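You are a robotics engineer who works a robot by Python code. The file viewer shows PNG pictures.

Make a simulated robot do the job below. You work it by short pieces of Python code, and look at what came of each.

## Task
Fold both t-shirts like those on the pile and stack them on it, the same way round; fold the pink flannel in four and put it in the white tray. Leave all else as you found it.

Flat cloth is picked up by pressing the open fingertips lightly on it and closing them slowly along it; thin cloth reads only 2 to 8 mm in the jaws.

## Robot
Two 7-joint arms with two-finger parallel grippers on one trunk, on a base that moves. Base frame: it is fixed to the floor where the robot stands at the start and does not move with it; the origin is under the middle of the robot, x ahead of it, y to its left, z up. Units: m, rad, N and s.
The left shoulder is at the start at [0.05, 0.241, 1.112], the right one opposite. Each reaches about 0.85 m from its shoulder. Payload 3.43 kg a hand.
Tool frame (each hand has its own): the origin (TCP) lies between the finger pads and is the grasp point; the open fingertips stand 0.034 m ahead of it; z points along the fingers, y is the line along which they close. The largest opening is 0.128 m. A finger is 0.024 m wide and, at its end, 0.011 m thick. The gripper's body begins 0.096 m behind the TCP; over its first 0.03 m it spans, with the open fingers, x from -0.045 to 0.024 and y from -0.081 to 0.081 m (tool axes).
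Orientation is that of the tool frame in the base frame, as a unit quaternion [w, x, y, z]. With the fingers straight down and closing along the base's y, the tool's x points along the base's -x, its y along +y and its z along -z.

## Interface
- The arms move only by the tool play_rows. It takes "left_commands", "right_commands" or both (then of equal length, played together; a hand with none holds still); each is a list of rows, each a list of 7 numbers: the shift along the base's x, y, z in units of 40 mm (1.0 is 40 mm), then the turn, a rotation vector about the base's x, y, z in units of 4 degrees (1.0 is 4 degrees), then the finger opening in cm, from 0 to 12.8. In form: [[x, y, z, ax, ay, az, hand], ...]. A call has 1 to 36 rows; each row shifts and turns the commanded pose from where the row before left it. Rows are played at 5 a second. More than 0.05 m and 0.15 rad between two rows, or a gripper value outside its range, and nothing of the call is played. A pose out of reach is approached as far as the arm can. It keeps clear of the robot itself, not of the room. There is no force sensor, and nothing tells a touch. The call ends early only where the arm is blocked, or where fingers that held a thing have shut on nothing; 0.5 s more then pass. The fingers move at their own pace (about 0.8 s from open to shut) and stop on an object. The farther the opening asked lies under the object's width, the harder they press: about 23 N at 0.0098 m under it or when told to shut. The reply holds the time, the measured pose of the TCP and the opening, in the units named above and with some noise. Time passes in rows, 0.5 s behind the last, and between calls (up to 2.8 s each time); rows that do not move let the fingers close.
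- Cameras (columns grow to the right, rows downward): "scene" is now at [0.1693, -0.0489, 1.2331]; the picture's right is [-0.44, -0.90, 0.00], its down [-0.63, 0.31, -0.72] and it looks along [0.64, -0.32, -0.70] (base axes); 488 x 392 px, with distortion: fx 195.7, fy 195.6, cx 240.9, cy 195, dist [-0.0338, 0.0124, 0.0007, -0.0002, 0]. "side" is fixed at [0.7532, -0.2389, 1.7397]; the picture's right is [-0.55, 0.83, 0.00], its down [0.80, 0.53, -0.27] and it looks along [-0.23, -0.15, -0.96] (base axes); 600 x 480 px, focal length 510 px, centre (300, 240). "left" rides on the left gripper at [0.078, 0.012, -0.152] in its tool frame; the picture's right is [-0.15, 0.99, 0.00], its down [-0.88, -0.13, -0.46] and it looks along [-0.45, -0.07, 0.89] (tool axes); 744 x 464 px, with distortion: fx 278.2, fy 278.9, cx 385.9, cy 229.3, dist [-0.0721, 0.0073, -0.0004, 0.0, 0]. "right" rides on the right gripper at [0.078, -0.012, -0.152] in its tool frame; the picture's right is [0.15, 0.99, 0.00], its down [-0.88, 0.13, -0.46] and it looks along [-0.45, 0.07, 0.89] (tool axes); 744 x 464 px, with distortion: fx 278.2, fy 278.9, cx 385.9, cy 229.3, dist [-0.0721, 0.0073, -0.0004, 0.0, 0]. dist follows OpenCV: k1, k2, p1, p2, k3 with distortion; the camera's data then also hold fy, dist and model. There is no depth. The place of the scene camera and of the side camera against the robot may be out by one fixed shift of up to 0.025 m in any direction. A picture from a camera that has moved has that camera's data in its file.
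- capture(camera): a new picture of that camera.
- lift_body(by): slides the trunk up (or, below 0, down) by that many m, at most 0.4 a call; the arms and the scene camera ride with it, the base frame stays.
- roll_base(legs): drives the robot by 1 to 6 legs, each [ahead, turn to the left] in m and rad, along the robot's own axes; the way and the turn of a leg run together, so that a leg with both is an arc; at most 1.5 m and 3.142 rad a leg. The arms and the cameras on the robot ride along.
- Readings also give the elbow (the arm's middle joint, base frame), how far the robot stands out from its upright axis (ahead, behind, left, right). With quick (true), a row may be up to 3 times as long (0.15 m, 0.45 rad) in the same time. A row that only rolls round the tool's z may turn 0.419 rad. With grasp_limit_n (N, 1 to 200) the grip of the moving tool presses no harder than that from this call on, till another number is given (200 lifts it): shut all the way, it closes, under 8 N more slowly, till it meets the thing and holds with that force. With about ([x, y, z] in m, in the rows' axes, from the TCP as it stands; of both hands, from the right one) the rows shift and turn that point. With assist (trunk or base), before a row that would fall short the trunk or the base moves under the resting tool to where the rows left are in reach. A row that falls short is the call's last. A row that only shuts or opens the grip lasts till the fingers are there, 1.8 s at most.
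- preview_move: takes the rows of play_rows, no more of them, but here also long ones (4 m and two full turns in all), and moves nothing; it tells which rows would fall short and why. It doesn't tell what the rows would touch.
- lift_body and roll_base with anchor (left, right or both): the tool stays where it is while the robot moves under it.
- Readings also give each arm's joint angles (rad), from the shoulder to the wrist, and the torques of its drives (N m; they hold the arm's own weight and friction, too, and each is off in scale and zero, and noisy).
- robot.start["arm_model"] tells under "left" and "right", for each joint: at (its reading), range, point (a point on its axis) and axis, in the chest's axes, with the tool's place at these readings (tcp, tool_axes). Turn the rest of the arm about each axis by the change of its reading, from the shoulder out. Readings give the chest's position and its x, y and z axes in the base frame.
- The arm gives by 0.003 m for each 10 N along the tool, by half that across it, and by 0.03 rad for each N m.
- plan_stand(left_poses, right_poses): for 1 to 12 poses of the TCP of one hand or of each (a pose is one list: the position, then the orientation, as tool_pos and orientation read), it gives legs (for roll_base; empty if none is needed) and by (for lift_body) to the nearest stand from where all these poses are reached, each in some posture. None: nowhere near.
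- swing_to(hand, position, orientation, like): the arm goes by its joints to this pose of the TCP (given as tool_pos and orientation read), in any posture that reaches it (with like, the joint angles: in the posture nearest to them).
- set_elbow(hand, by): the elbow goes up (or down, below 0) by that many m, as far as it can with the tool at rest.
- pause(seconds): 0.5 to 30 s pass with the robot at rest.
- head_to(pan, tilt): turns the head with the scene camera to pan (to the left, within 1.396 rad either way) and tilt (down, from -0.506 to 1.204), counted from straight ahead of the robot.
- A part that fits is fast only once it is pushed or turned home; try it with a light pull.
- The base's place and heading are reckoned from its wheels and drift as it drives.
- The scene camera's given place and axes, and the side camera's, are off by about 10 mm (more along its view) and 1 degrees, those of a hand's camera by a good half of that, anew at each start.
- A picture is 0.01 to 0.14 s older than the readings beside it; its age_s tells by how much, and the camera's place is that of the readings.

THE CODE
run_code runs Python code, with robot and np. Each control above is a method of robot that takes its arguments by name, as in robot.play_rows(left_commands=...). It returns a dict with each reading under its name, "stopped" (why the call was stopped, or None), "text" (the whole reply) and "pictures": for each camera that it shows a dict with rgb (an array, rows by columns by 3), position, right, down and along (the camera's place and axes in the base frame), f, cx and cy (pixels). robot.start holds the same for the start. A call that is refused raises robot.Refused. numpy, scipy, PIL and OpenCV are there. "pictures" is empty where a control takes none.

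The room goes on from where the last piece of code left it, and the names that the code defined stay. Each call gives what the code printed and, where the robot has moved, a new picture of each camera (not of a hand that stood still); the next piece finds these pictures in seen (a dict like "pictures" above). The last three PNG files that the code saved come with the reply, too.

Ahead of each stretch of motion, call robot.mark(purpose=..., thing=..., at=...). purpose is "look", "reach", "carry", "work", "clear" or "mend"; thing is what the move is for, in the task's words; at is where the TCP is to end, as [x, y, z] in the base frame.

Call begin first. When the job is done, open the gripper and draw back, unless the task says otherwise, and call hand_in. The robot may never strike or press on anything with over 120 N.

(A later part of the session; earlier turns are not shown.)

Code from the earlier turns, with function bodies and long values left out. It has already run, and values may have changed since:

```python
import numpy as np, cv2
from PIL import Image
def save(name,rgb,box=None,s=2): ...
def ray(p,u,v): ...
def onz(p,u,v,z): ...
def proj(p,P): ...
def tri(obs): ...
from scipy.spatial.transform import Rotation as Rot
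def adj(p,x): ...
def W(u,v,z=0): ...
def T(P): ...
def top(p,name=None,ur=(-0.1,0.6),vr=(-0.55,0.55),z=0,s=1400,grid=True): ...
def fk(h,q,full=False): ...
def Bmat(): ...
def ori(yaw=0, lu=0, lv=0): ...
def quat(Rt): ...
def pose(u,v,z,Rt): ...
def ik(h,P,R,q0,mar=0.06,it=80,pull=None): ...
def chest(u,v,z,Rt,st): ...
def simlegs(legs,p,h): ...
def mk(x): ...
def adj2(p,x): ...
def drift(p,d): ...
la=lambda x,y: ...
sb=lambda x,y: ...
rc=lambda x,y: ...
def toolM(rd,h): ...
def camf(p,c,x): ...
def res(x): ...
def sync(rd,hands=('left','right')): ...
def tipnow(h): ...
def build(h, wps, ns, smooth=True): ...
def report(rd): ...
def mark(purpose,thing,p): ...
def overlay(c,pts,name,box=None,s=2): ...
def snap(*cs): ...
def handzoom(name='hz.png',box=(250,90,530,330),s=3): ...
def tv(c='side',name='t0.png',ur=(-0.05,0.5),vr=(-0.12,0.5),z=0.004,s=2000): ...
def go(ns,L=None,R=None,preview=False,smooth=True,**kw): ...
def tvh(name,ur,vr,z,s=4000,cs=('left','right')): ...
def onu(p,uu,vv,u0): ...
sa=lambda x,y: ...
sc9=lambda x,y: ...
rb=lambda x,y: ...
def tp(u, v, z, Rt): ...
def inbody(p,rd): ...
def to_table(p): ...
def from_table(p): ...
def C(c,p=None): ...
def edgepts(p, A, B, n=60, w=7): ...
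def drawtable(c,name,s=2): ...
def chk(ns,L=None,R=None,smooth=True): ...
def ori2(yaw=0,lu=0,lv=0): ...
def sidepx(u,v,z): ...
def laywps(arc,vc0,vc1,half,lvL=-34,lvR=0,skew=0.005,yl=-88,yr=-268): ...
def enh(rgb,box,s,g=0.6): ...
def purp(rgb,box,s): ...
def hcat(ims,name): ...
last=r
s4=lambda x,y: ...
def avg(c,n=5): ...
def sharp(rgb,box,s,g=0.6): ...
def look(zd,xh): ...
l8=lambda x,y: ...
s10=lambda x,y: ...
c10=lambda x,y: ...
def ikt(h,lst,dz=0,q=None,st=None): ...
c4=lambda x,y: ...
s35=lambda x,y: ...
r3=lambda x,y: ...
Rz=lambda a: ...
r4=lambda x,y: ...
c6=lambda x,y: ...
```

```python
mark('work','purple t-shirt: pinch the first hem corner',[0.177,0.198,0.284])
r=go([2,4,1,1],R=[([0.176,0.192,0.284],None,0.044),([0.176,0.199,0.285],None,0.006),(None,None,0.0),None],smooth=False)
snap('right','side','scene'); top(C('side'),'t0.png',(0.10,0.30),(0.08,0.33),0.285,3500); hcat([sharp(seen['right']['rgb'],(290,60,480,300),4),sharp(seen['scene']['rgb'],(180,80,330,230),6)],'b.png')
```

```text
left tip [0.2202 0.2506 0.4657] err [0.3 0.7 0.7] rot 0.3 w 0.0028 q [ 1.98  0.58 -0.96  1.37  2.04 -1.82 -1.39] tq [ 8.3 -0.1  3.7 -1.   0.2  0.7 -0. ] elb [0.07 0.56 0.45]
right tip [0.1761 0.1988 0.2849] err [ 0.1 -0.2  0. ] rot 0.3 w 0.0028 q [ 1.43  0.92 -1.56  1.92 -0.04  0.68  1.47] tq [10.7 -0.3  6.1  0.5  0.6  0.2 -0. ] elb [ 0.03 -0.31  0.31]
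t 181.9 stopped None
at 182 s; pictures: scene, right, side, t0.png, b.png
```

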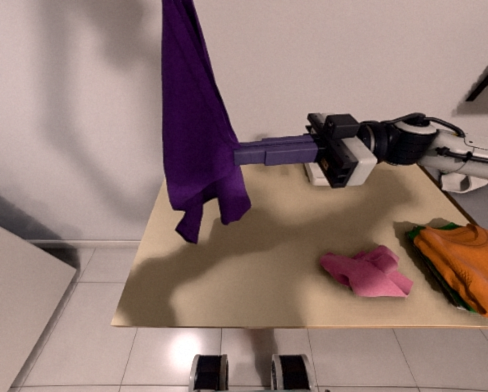

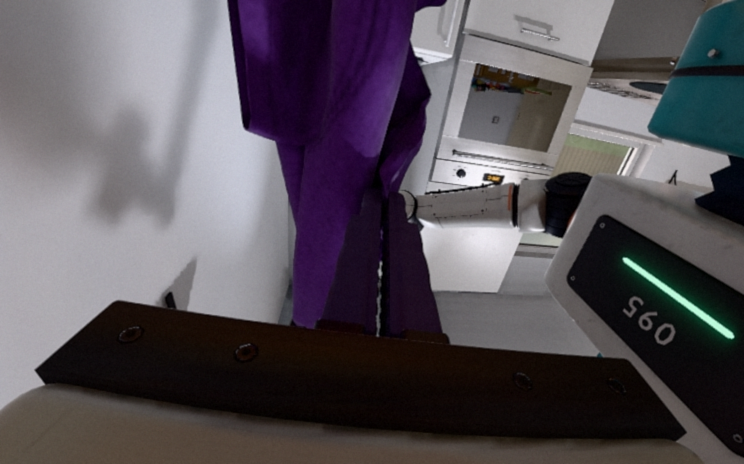

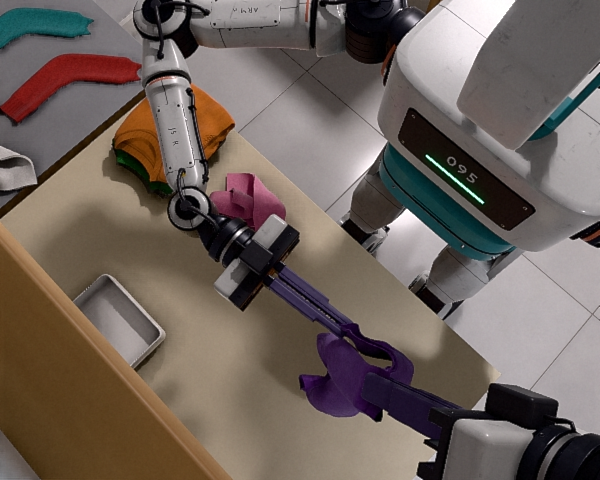

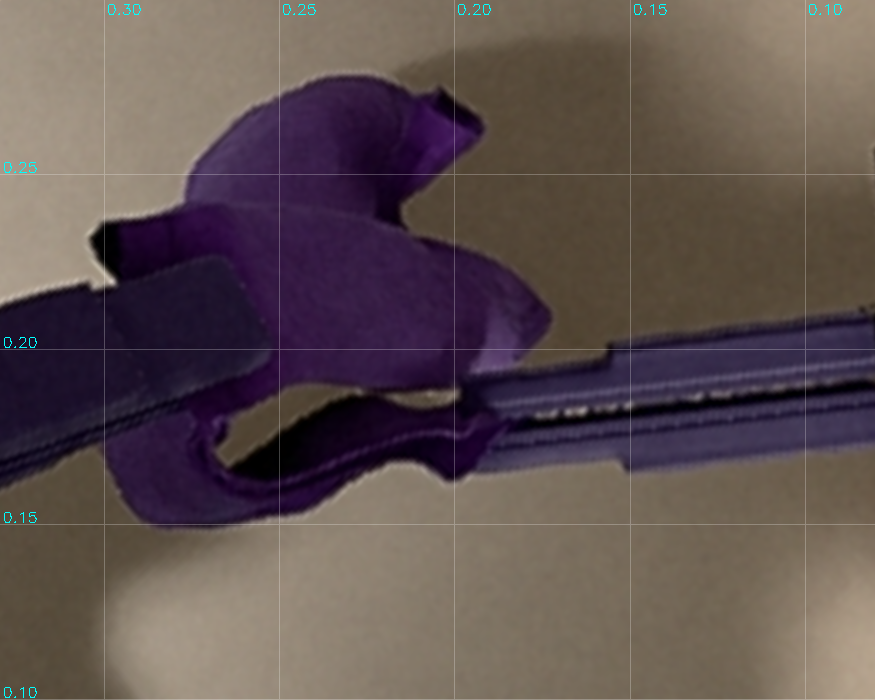

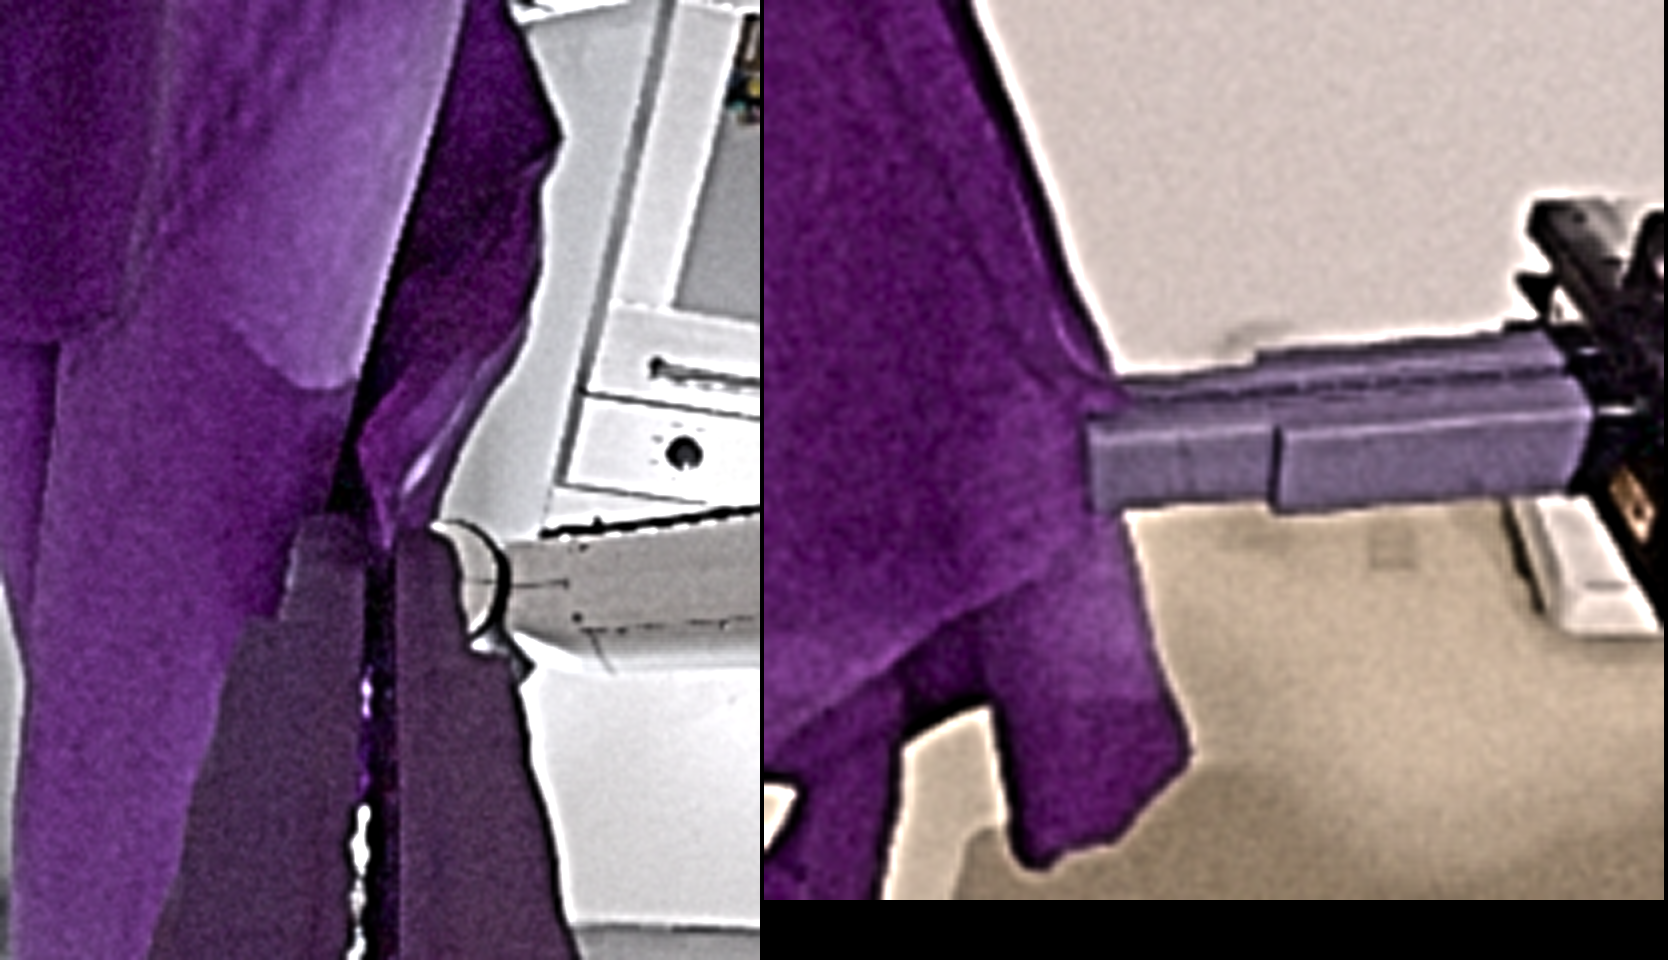

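```python
mark('work','purple t-shirt: spread it by the hem',[0.17,0.305,0.42])
Lw=[([0.205,0.27,0.45],Rz(-32)@ori2(-92,30,-13)),([0.19,0.29,0.435],Rz(-16)@ori2(-91,26,-9)),([0.18,0.305,0.42],ori2(-90,22,-5))]
Rw=[([0.175,0.135,0.305],ori2(-267,6,70)),([0.177,0.10,0.36],ori2(-269,14,48)),([0.18,0.10,0.42],ori2(-270,22,28))]
r=go([5,5,5],L=Lw,R=Rw)
snap('left','right','side','scene'); hcat([sharp(seen['scene']['rgb'],(100,0,350,260),3.5),sharp(seen['side']['rgb'],(220,230,460,480),3.5)],'a.png')
```

```text
left tip [0.1803 0.3058 0.4208] err [0.3 0.7 0.8] rot 0.1 w 0.0028 q [ 2.37  0.66 -1.4   1.73  2.02 -1.84 -0.4 ] tq [ 5.8  0.   3.6 -4.3 -0.5  0.1  0. ] elb [0.   0.58 0.52]
right tip [0.1795 0.0997 0.4204] err [-0.3 -0.3  0.5] rot 0.4 w 0.0028 q [ 2.63  0.74 -1.82  1.82 -0.79  1.25  2.58] tq [ 6.7 -2.7  4.1 -5.6 -0.1 -0.7 -0.2] elb [-0.05 -0.28  0.54]
t 185.8 stopped None
at 188 s; pictures: scene, right, left, side, a.png
```

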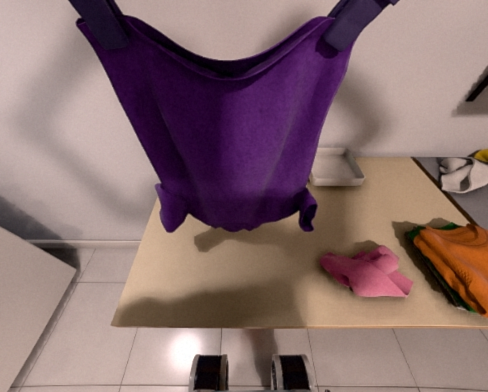

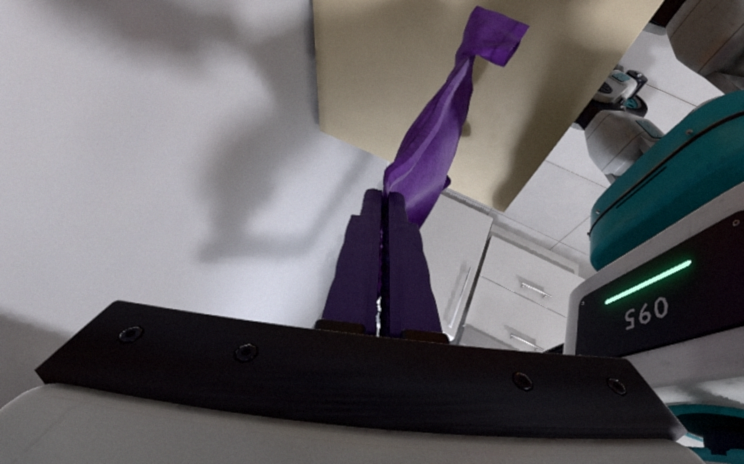

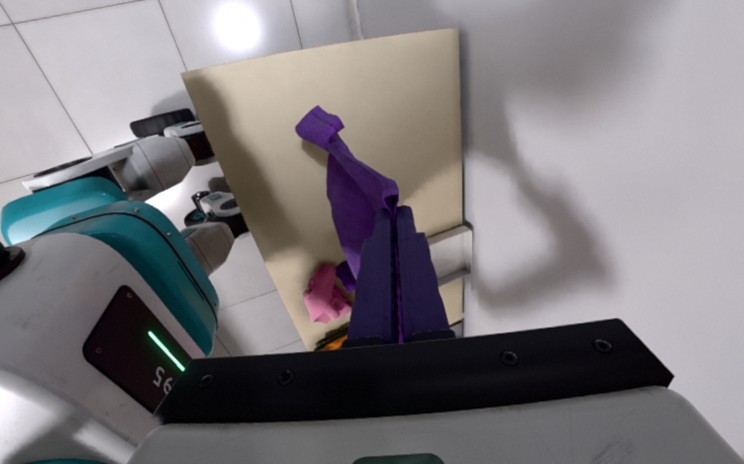

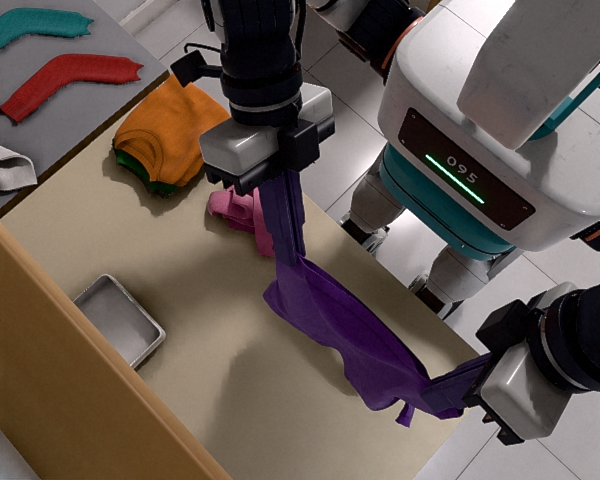

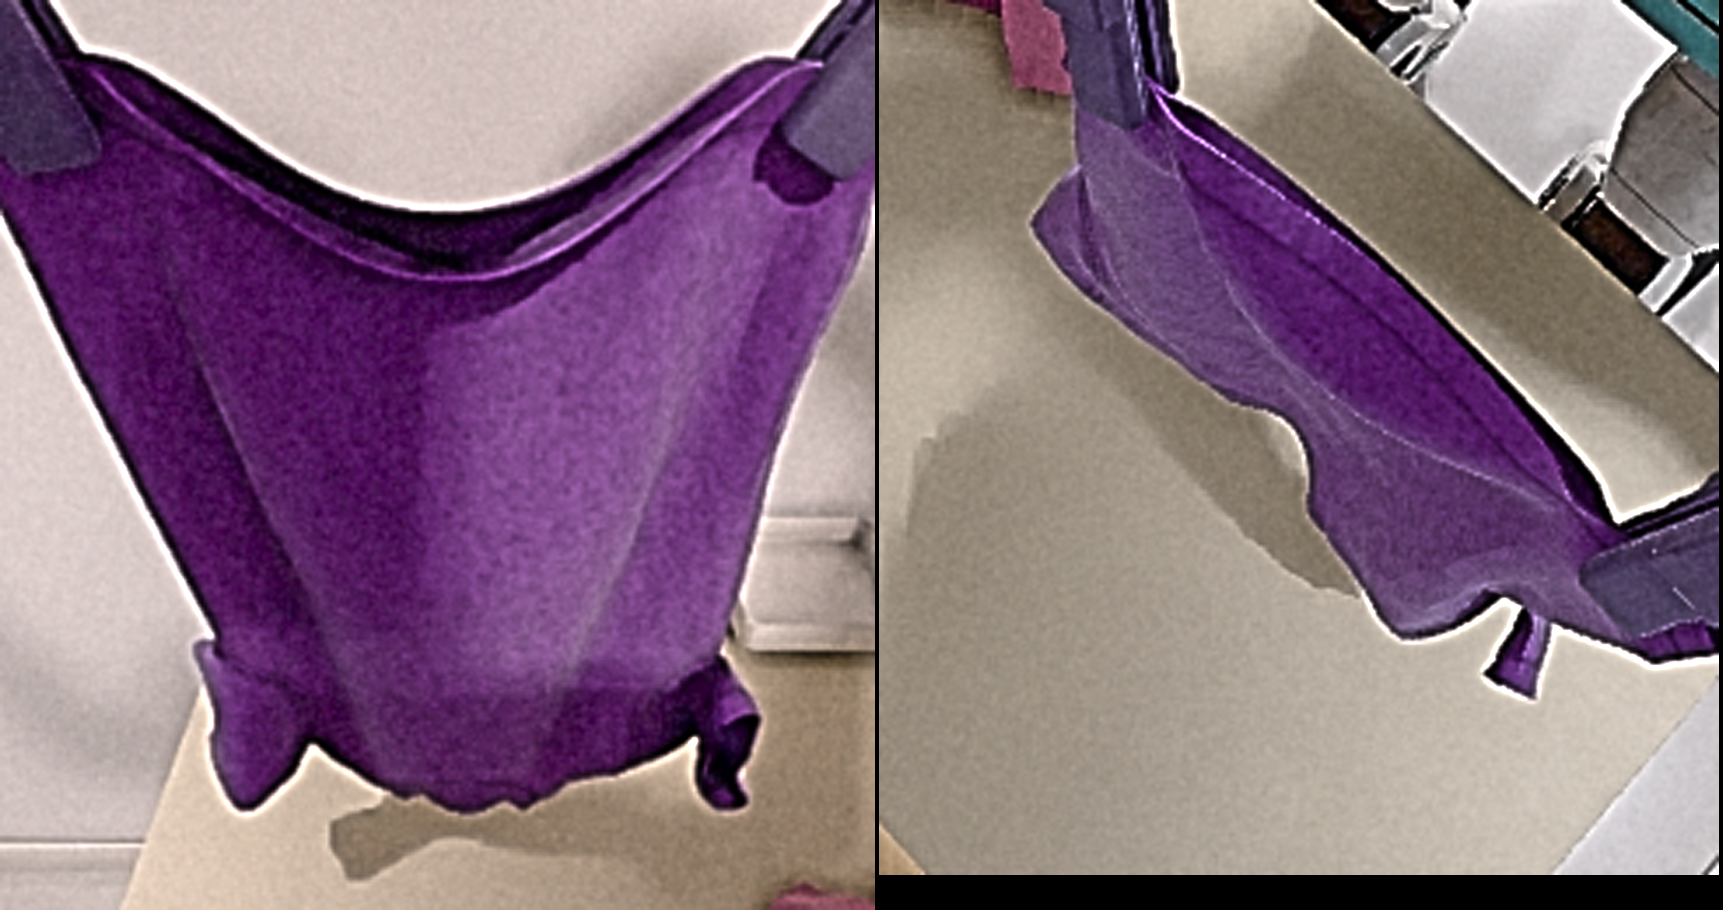

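```python
mark('work','purple t-shirt: draw the hem taut',[0.12,0.312,0.40])
r=go([5,2],L=[([0.12,0.312,0.40],ori2(-90,14,-6)),None],R=[([0.12,0.080,0.40],ori2(-270,14,24)),None])
snap('left','right','side','scene'); hcat([sharp(seen['scene']['rgb'],(60,0,400,300),2.8),sharp(seen['side']['rgb'],(220,200,500,450),3)],'a.png')
```

```text
left tip [0.1206 0.3127 0.4005] err [0.7 0.8 0.5] rot 0.1 w 0.0028 q [ 2.38  0.73 -1.38  1.83  2.2  -1.87 -0.3 ] tq [ 5.8 -0.   3.  -3.9 -0.3  0.   0.1] elb [-0.01  0.59  0.51]
right tip [0.12   0.0795 0.3998] err [ 0.1 -0.5 -0.2] rot 0.3 w 0.0028 q [ 2.68  0.79 -1.81  1.92 -0.69  1.37  2.69] tq [ 6.5 -2.8  3.6 -5.4 -0.2 -0.5 -0.1] elb [-0.06 -0.29  0.54]
t 189.6 stopped None
at 192 s; pictures: scene, right, left, side, a.png
```

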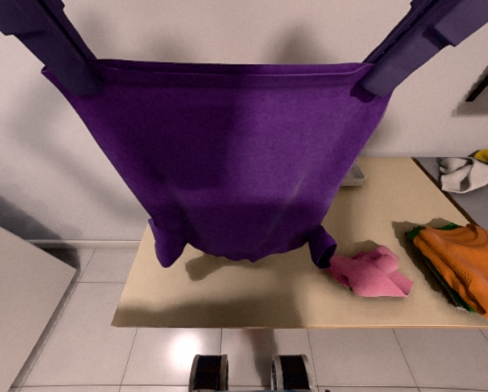

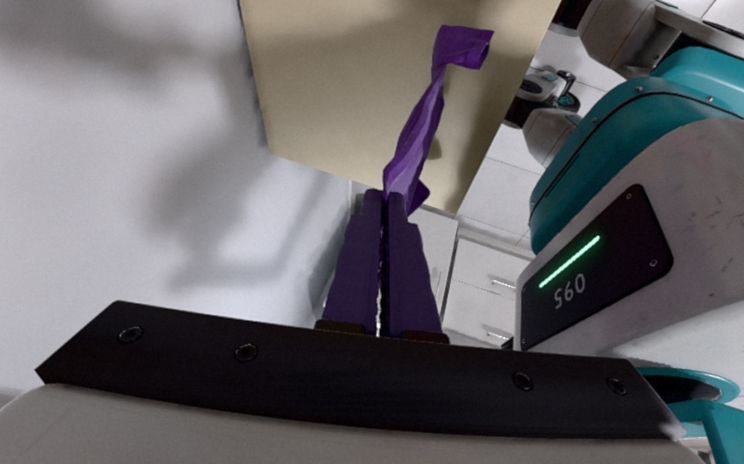

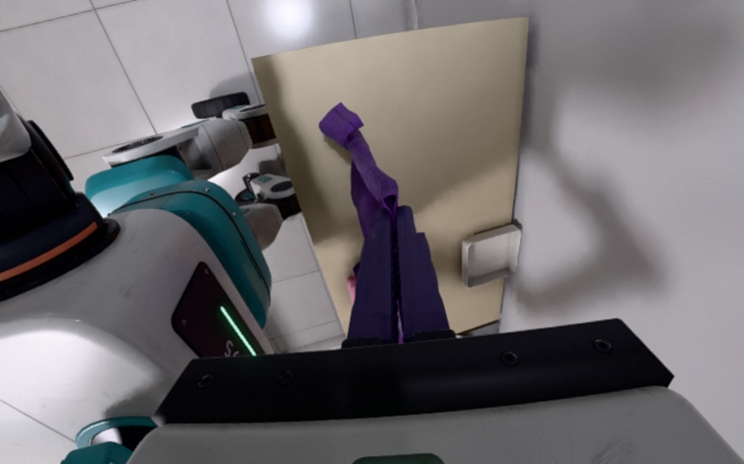

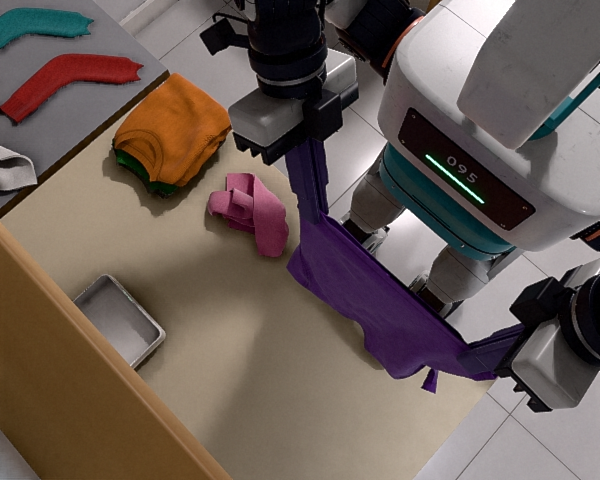

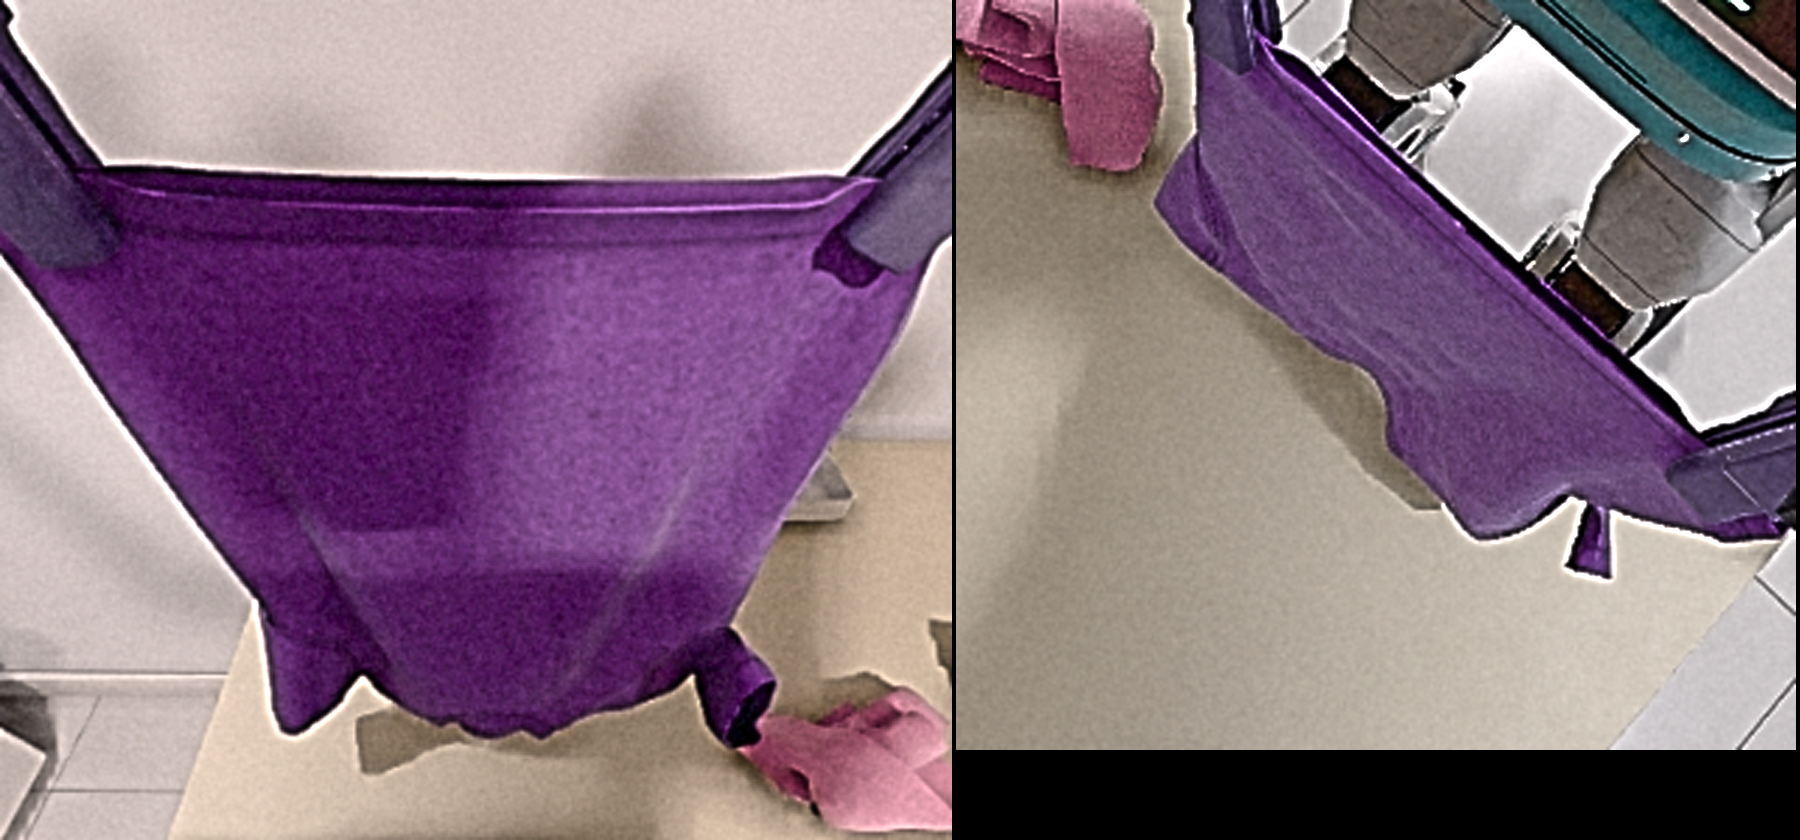

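```python
snap('scene','side','left','right')
print(tipnow('left'),tipnow('right'))
hcat([seen['scene']['rgb'],seen['side']['rgb']],'a.png')
hcat([seen['left']['rgb'],seen['right']['rgb']],'b.png')
```

```text
(array([0.12 , 0.312, 0.4  ]), array([[ 2.52877240e-02,  9.70295726e-01,  2.40596622e-01],
       [ 9.94521895e-01,  1.64112415e-16, -1.04528463e-01],
       [-1.01423521e-01,  2.41921896e-01, -9.64980345e-01]]), 0.0) (array([0.12, 0.08, 0.4 ]), array([[ 9.83984997e-02, -9.70295726e-01,  2.21006649e-01],
       [-9.13545458e-01, -3.55210934e-16,  4.06736643e-01],
       [-3.94654826e-01, -2.41921896e-01, -8.86409253e-01]]), 0.0)
at 193 s; pictures: a.png, b.png
```

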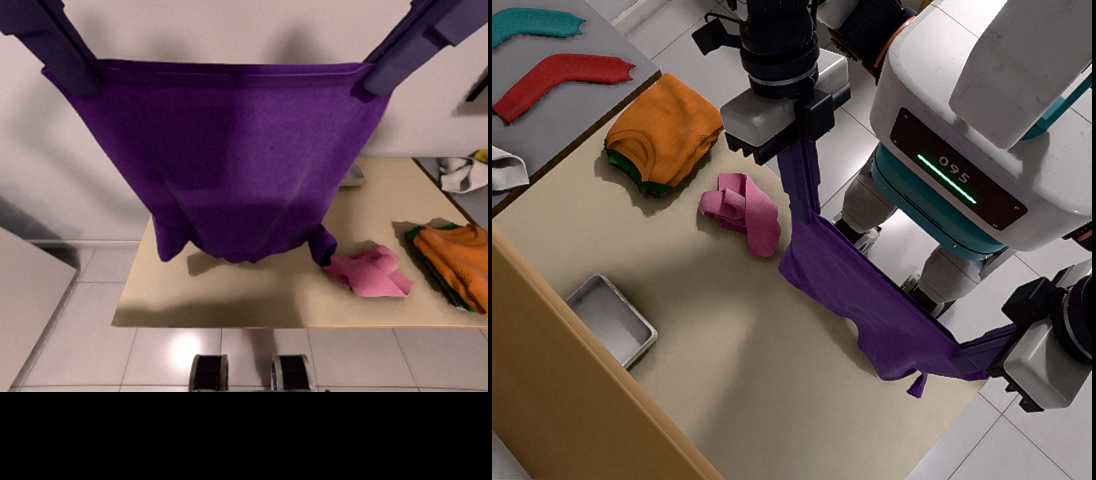

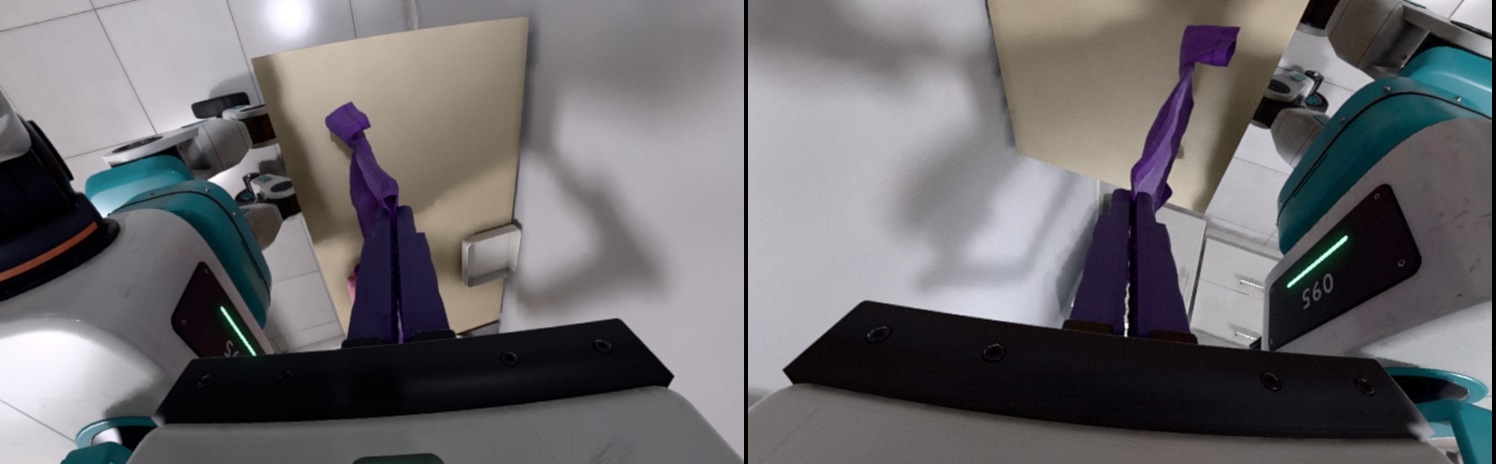

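```python
for c in ['scene','side','left','right']: avg(c,5)
a=sharp(seen['scene']['rgb'],(140,180,360,290),6)
Image.fromarray(a).save('a.png')
b=sharp(seen['side']['rgb'],(270,200,510,410),4)
Image.fromarray(b).save('b.png')
hcat([sharp(seen['left']['rgb'],(300,80,440,260),5),sharp(seen['right']['rgb'],(360,10,520,220),4)],'c.png')
```

```text
at 193 s; pictures: a.png, b.png, c.png
```

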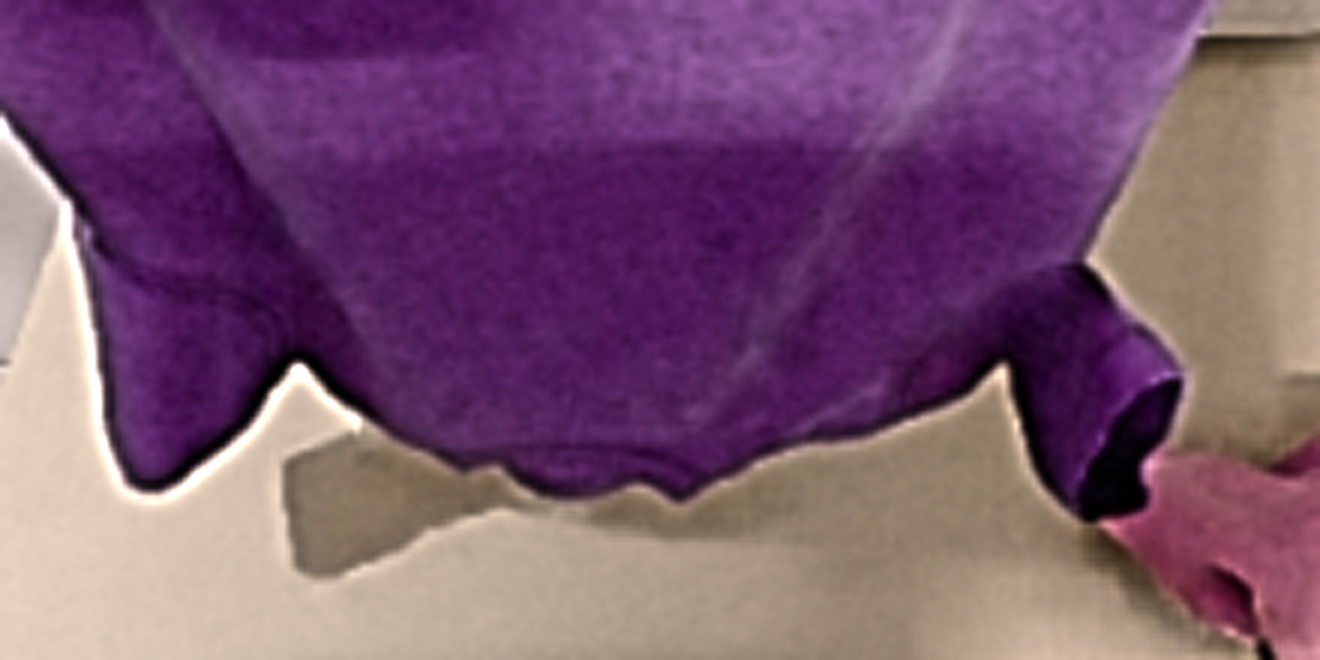

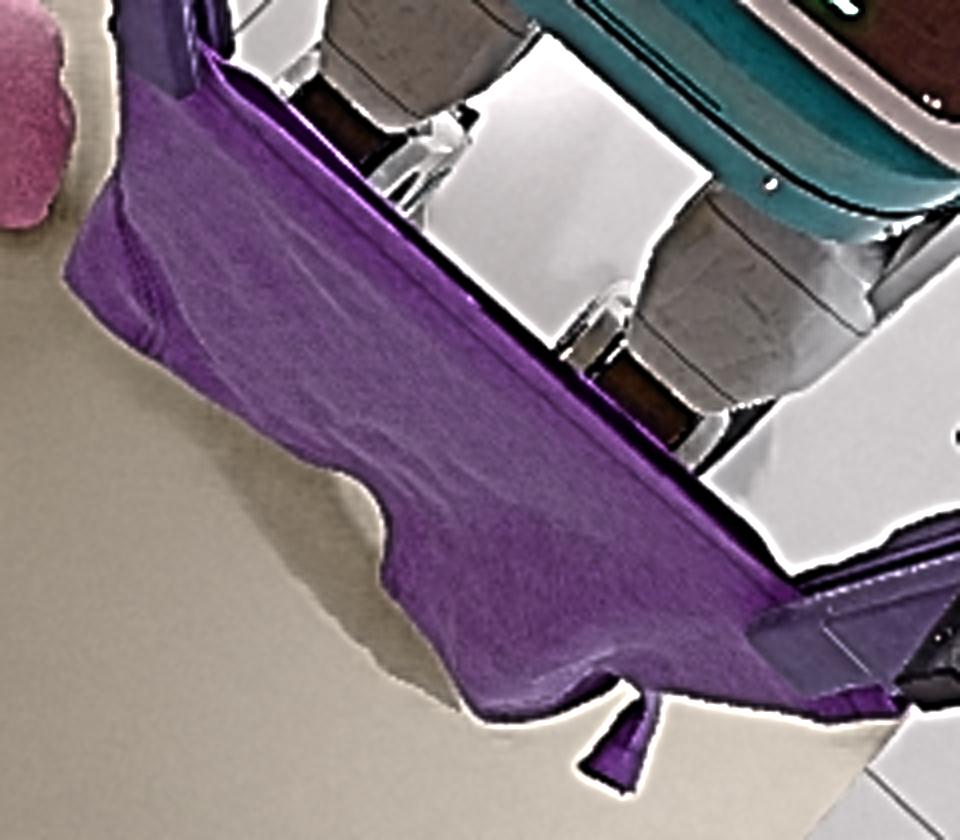

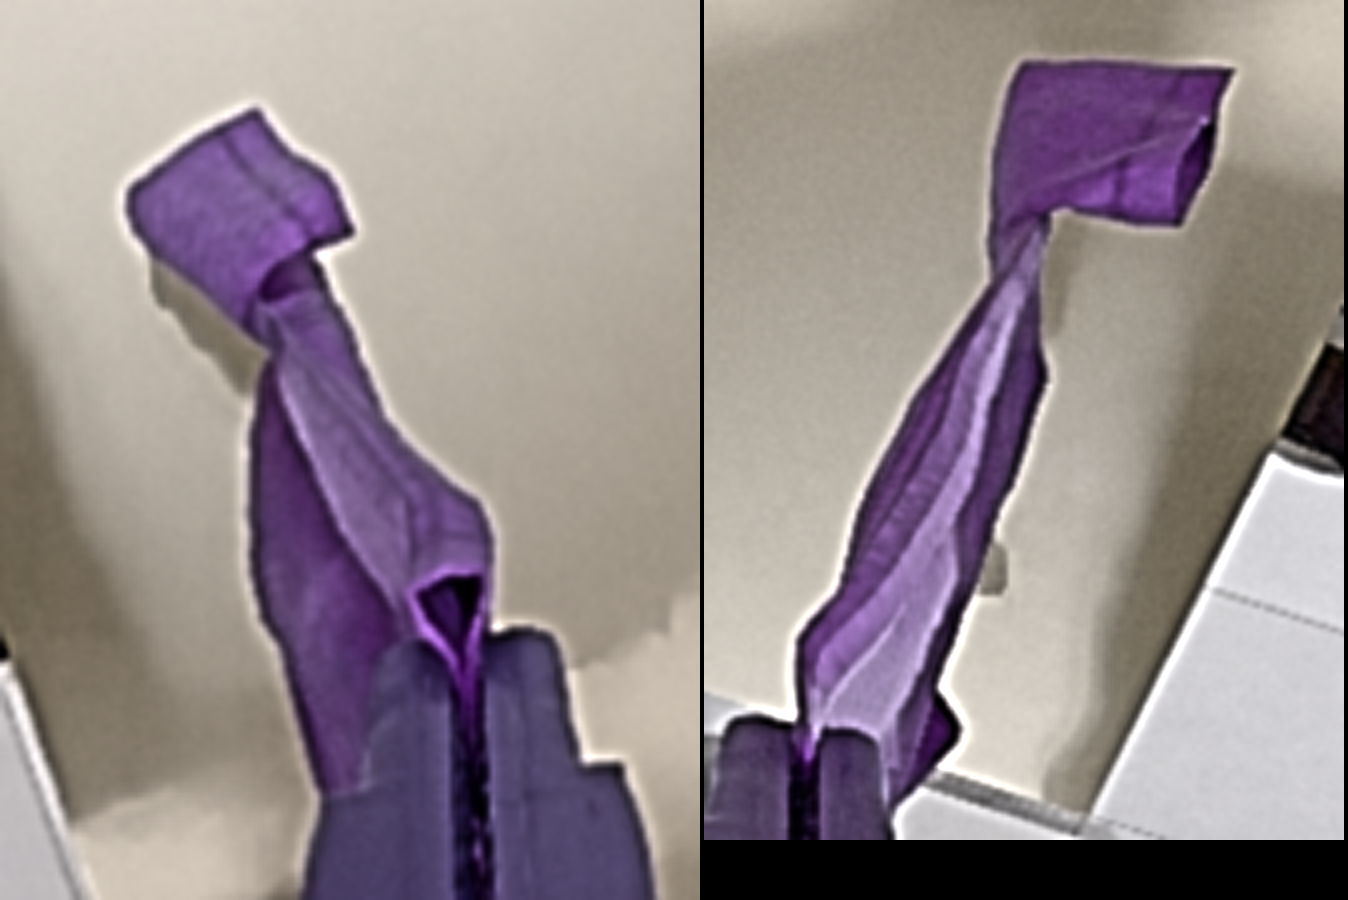

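```python
print(last['left_joint angles'],last['right_joint angles'],T(last['chest position']))
for h in ('left','right'):
    print([ (round(j['range'][0],2),round(j['range'][1],2)) for j in robot.start['arm_model'][h]['joints']] if 'joints' in robot.start['arm_model'][h] else robot.start['arm_model'][h].keys())
qR=np.array(last['right_joint angles']); qR[6]=-2.0
qL=np.array(last['left_joint angles'])
for vc in (0.195,0.21):
    print('vc',vc)
    for lu in (0,12,22):
        ikt('right',[(0.40,vc+0.125,0.003,ori2(0,lu,0)),(0.40,vc+0.125,0.003,ori2(0,lu,12)),(0.40,vc+0.04,0.025,ori2(0,lu,-15))],q=qR)
        ikt('left',[(0.40,vc-0.125,0.003,ori2(0,lu,0)),(0.40,vc-0.04,0.025,ori2(0,lu,15))],q=qL)
```

```text
[2.375, 0.733, -1.377, 1.834, 2.201, -1.869, -0.297] [2.683, 0.794, -1.808, 1.915, -0.691, 1.37, 2.688] [-0.22146185  0.15996373  0.33580306]
dict_keys(['at', 'range', 'point', 'axis', 'slides', 'tcp', 'tool_axes'])
dict_keys(['at', 'range', 'point', 'axis', 'slides', 'tcp', 'tool_axes'])
vc 0.195
   right (0.4, 0.32, 0.003) 0.08 [ 1.47 -0.34 -1.63  0.49 -1.61  1.31 -2.3 ]
   right (0.4, 0.32, 0.003) 0.052 [ 1.44 -0.34 -1.57  0.38 -1.5   1.23 -2.44]
   right (0.4, 0.23500000000000001, 0.025) 0.071 [ 1.49 -0.34 -1.57  0.47 -1.82  1.56 -2.34]
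   left (0.4, 0.07, 0.003) 0.044 [ 1.46 -0.34 -1.57  0.35  1.49 -1.39  0.69]
   left (0.4, 0.155, 0.025) 0.036 [ 1.48 -0.34 -1.57  0.32  1.31 -1.59  0.66]
   right (0.4, 0.32, 0.003) 0.051 [ 1.43 -0.34 -1.57  0.59 -1.86  1.26 -2.18]
   right (0.4, 0.32, 0.003) 0.02 [ 1.42 -0.34 -1.57  0.48 -1.69  1.14 -2.33]
   right (0.4, 0.23500000000000001, 0.025) 0.041 [ 1.46 -0.34 -1.57  0.57 -1.98  1.5  -2.19]
   left (0.4, 0.07, 0.003) 0.01 [ 1.44 -0.34 -1.57  0.45  1.32 -1.31  0.82]
   left (0.4, 0.155, 0.025) 0.003 [ 1.46 -0.34 -1.57  0.41  1.17 -1.52  0.81]
   right (0.4, 0.32, 0.003) 0.03 [ 1.39 -0.34 -1.57  0.69 -2.07  1.23 -2.04]
   right (0.4, 0.32, 0.003) 0.0 [ 1.36 -0.31 -1.5   0.64 -2.    1.1  -2.18]
   right (0.4, 0.23500000000000001, 0.025) 0.021 [ 1.42 -0.34 -1.57  0.66 -2.16  1.48 -2.05]
   left (0.4, 0.07, 0.003) 0.0 [ 1.57 -0.26 -1.96  0.76  1.5  -1.11  1.12]
   left (0.4, 0.155, 0.025) 0.0 [ 1.65 -0.22 -2.04  0.84  1.49 -1.31  1.17]
vc 0.21
   right (0.4, 0.33499999999999996, 0.003) 0.09 [ 1.49 -0.34 -1.73  0.51 -1.51  1.27 -2.26]
   right (0.4, 0.33499999999999996, 0.003) 0.059 [ 1.44 -0.34 -1.57  0.41 -1.51  1.21 -2.41]
   right (0.4, 0.25, 0.025) 0.079 [ 1.48 -0.34 -1.55  0.49 -1.84  1.55 -2.31]
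   left (0.4, 0.08499999999999999, 0.003) 0.037 [ 1.46 -0.34 -1.57  0.31  1.5  -1.4   0.66]
   left (0.4, 0.16999999999999998, 0.025) 0.03 [ 1.48 -0.34 -1.57  0.28  1.3  -1.59  0.62]
   right (0.4, 0.33499999999999996, 0.003) 0.062 [ 1.47 -0.34 -1.7   0.59 -1.74  1.21 -2.13]
   right (0.4, 0.33499999999999996, 0.003) 0.028 [ 1.42 -0.34 -1.57  0.51 -1.71  1.12 -2.3 ]
   right (0.4, 0.25, 0.025) 0.05 [ 1.46 -0.34 -1.57  0.59 -1.98  1.5  -2.17]
   left (0.4, 0.08499999999999999, 0.003) 0.003 [ 1.44 -0.34 -1.58  0.41  1.34 -1.32  0.79]
   left (0.4, 0.16999999999999998, 0.025) 0.0 [ 1.49 -0.28 -1.68  0.5   1.28 -1.51  0.84]
   right (0.4, 0.33499999999999996, 0.003) 0.044 [ 1.33 -0.34 -1.43  0.68 -2.23  1.28 -2.05]
   right (0.4, 0.33499999999999996, 0.003) 0.006 [ 1.38 -0.34 -1.57  0.61 -1.93  1.06 -2.16]
   right (0.4, 0.25, 0.025) 0.03 [ 1.42 -0.34 -1.57  0.69 -2.16  1.48 -2.03]
   left (0.4, 0.08499999999999999, 0.003) 0.0 [ 1.58 -0.2  -1.96  0.85  1.48 -1.1   1.14]
   left (0.4, 0.16999999999999998, 0.025) 0.0 [ 1.66 -0.17 -2.04  0.91  1.47 -1.31  1.19]
at 193 s; pictures: none, as the robot has not moved
```

```python
def layP(arc,vc0,vc1,half=0.116):
    Lw=[];Rw=[]
    for i,(u,z,lu,lvL,lvR) in enumerate(arc):
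        vc=vc0+(vc1-vc0)*min(1,(i+1)/2)
        Lw.append(([u,vc+half,z],ori2(-90,lu,lvL))); Rw.append(([u,vc-half,z],ori2(-270,lu,lvR)))
    return Lw,Rw
for u0 in (0.02,0.035,0.05):
  for lu0 in (6,12):
    arc=[(u0+0.03,0.395,lu0+2,-6,24),(u0,0.375,lu0,-6,24),(u0+0.035,0.335,lu0+2,-6,22),(0.16,0.255,12,-6,18),(0.27,0.15,10,-6,14),(0.345,0.06,8,-6,12),(0.372,0.016,8,-6,12)]
    Lw,Rw=layP(arc,0.196,0.205)
    print(u0,lu0,chk([3,3,3,6,6,5,4],Lw,Rw))
```

```text
0.02 6 every row is in reach
0.02 12 every row is in reach
0.035 6 every row is in reach
0.035 12 every row is in reach
0.05 6 every row is in reach
0.05 12 every row is in reach
at 193 s; pictures: scene, side
```

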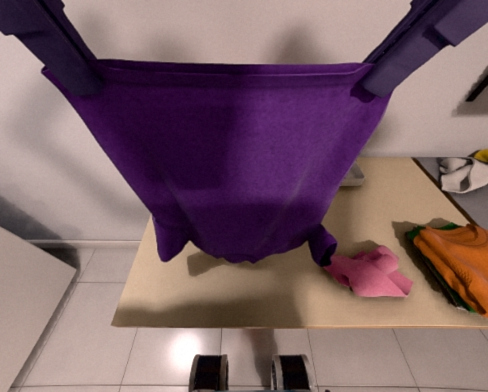

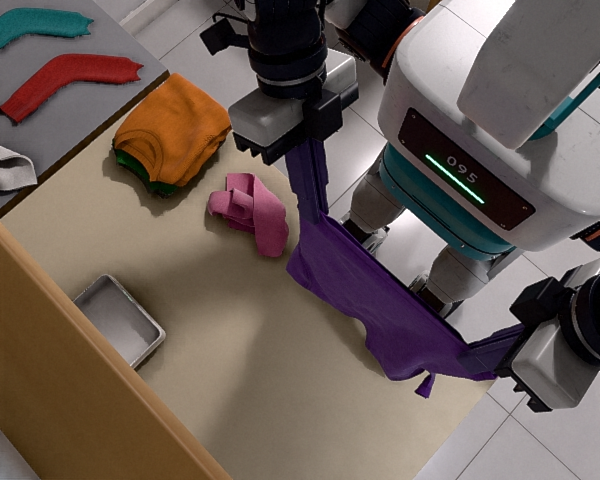

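```python
arc=[(0.055,0.392,9,-6,24),(0.022,0.366,7,-6,24),(0.055,0.328,9,-6,22),(0.165,0.255,12,-6,18),(0.275,0.155,10,-6,14)]
Lw,Rw=layP(arc,0.196,0.205)
mark('carry','purple t-shirt',(0.36,0.205,0.02))
r=go([4,3,3,6,7],Lw,Rw)
snap('scene','side')
hcat([top(C('side'),None,(-0.08,0.55),(-0.12,0.48),0.004,1100),top(C('scene'),None,(-0.08,0.55),(-0.12,0.48),0.004,1100)],'a.png')
```

```text
left tip [0.2752 0.3213 0.1552] err [0.3 0.3 0.2] rot 0.1 w 0.0028 q [ 1.86  0.74 -1.67  1.78  1.7  -1.44 -0.54] tq [ 9.5  0.5  5.4 -1.1 -0.4  0.1  0.1] elb [0.06 0.6  0.4 ]
right tip [0.2753 0.0889 0.1546] err [ 0.4 -0.1 -0.4] rot 0.3 w 0.0028 q [ 2.18  0.51 -2.13  1.75 -1.09  0.99  2.57] tq [11.5 -1.4  4.4 -3.4 -0.2 -0.4 -0. ] elb [ 0.07 -0.22  0.49]
t 198.1 stopped None
at 199 s; pictures: scene, right, left, side, a.png
```

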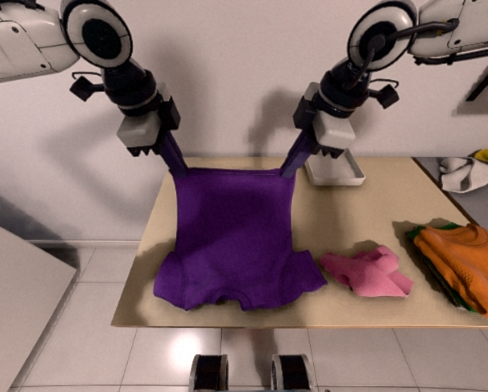

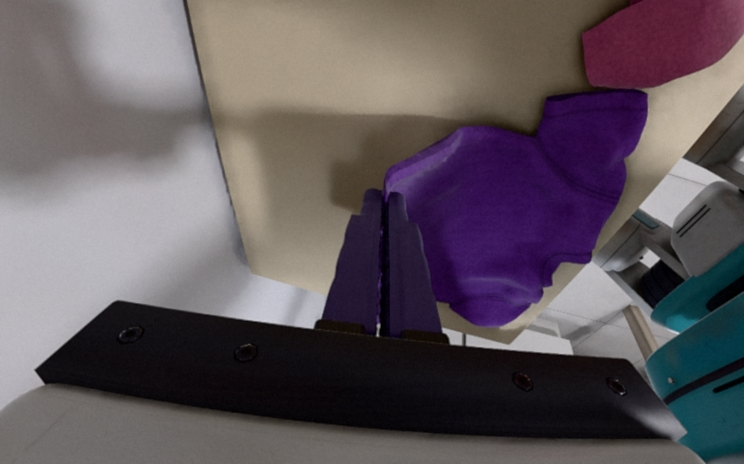

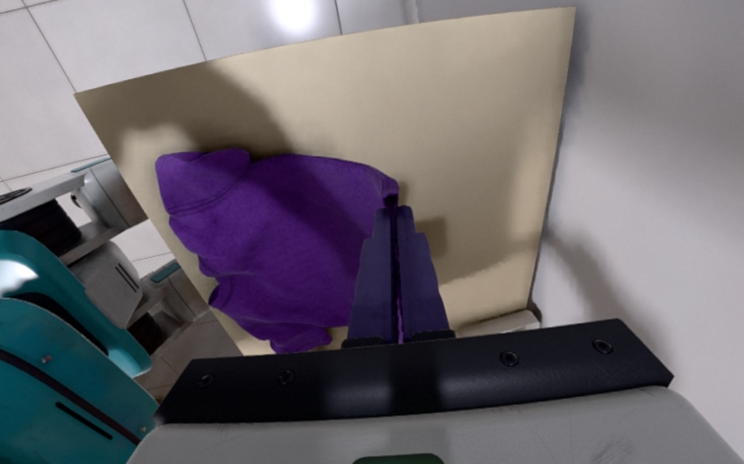

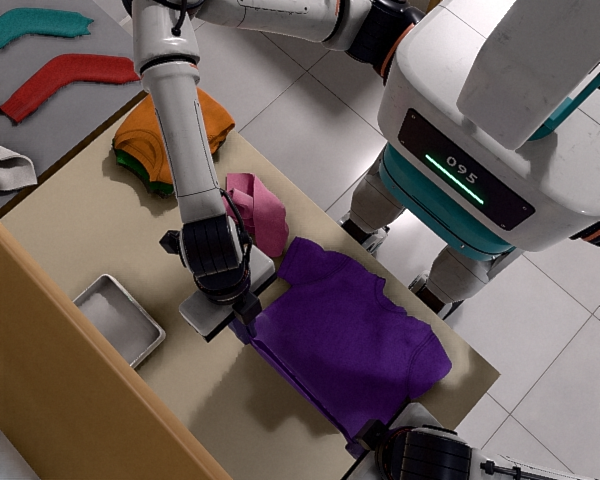

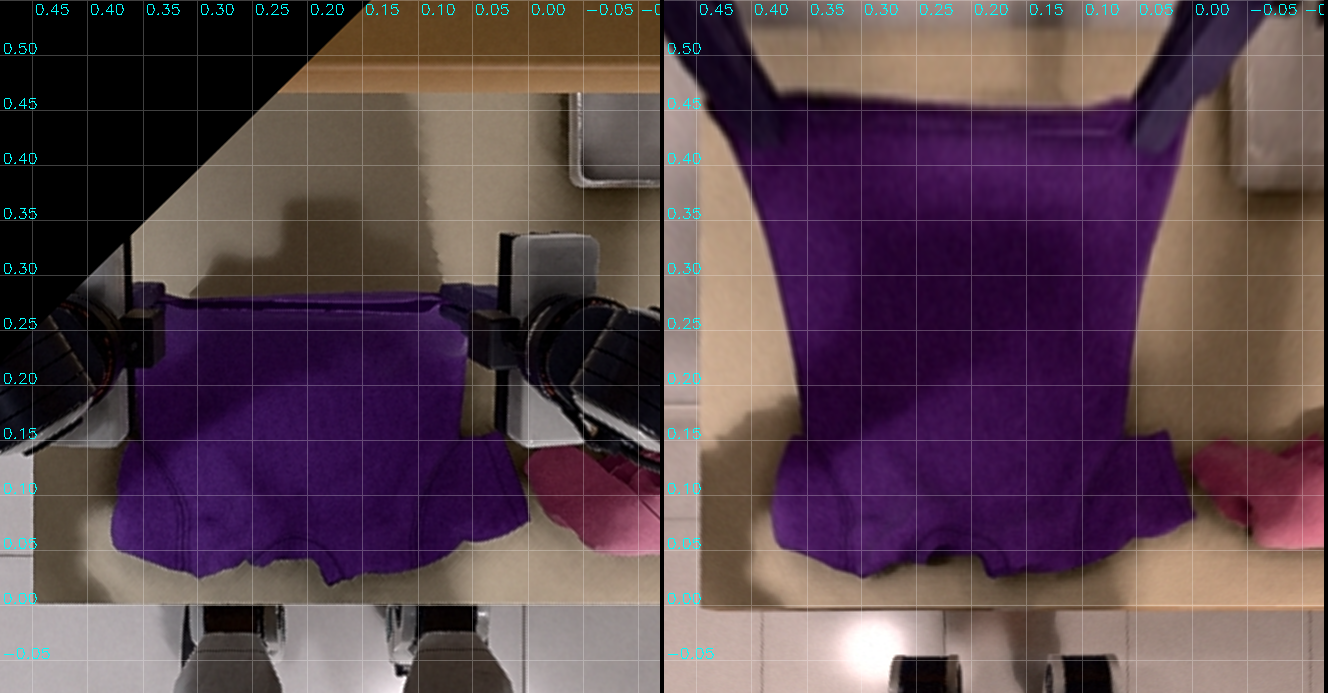

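```python
for c in ['scene','side','left','right']: avg(c,6)
def tz(c,ur,vr,z,s,g=0.55):
    im=top(C(c),None,ur,vr,z,s,grid=False); a=im.astype(np.float32); y=a.mean(2); b=cv2.GaussianBlur(y,(0,0),s/250.); hp=(y-b)/(b+5)
    im=np.clip(255*(a/255)**g*(1+1.5*hp[...,None]),0,255).astype(np.uint8); ov=im.copy()
    for u in np.arange(np.ceil(ur[0]*20)/20,ur[1],0.05):
        y=int((ur[1]-u)*s); cv2.line(ov,(0,y),(im.shape[1],y),(255,255,255),1)
        for k in (im,ov): cv2.putText(k,'%.2f'%u,(2,y-2),0,0.5,(0,255,255),1)
    for v in np.arange(np.ceil(vr[0]*20)/20,vr[1],0.05):
        xx=int((vr[1]-v)*s); cv2.line(ov,(xx,0),(xx,im.shape[0]),(255,255,255),1)
        for k in (im,ov): cv2.putText(k,'%.2f'%v,(xx+2,14),0,0.5,(0,255,255),1)
    return cv2.addWeighted(im,0.78,ov,0.22,0)
Image.fromarray(np.vstack([tz(c,(-0.01,0.18),(-0.03,0.43),0.005,2600) for c in('side','scene')])).save('a.png')
Image.fromarray(np.vstack([tz(c,(-0.01,0.18),(-0.03,0.43),0.005,2600) for c in('left','right')])).save('b.png')
```

```text
at 199 s; pictures: a.png, b.png
```

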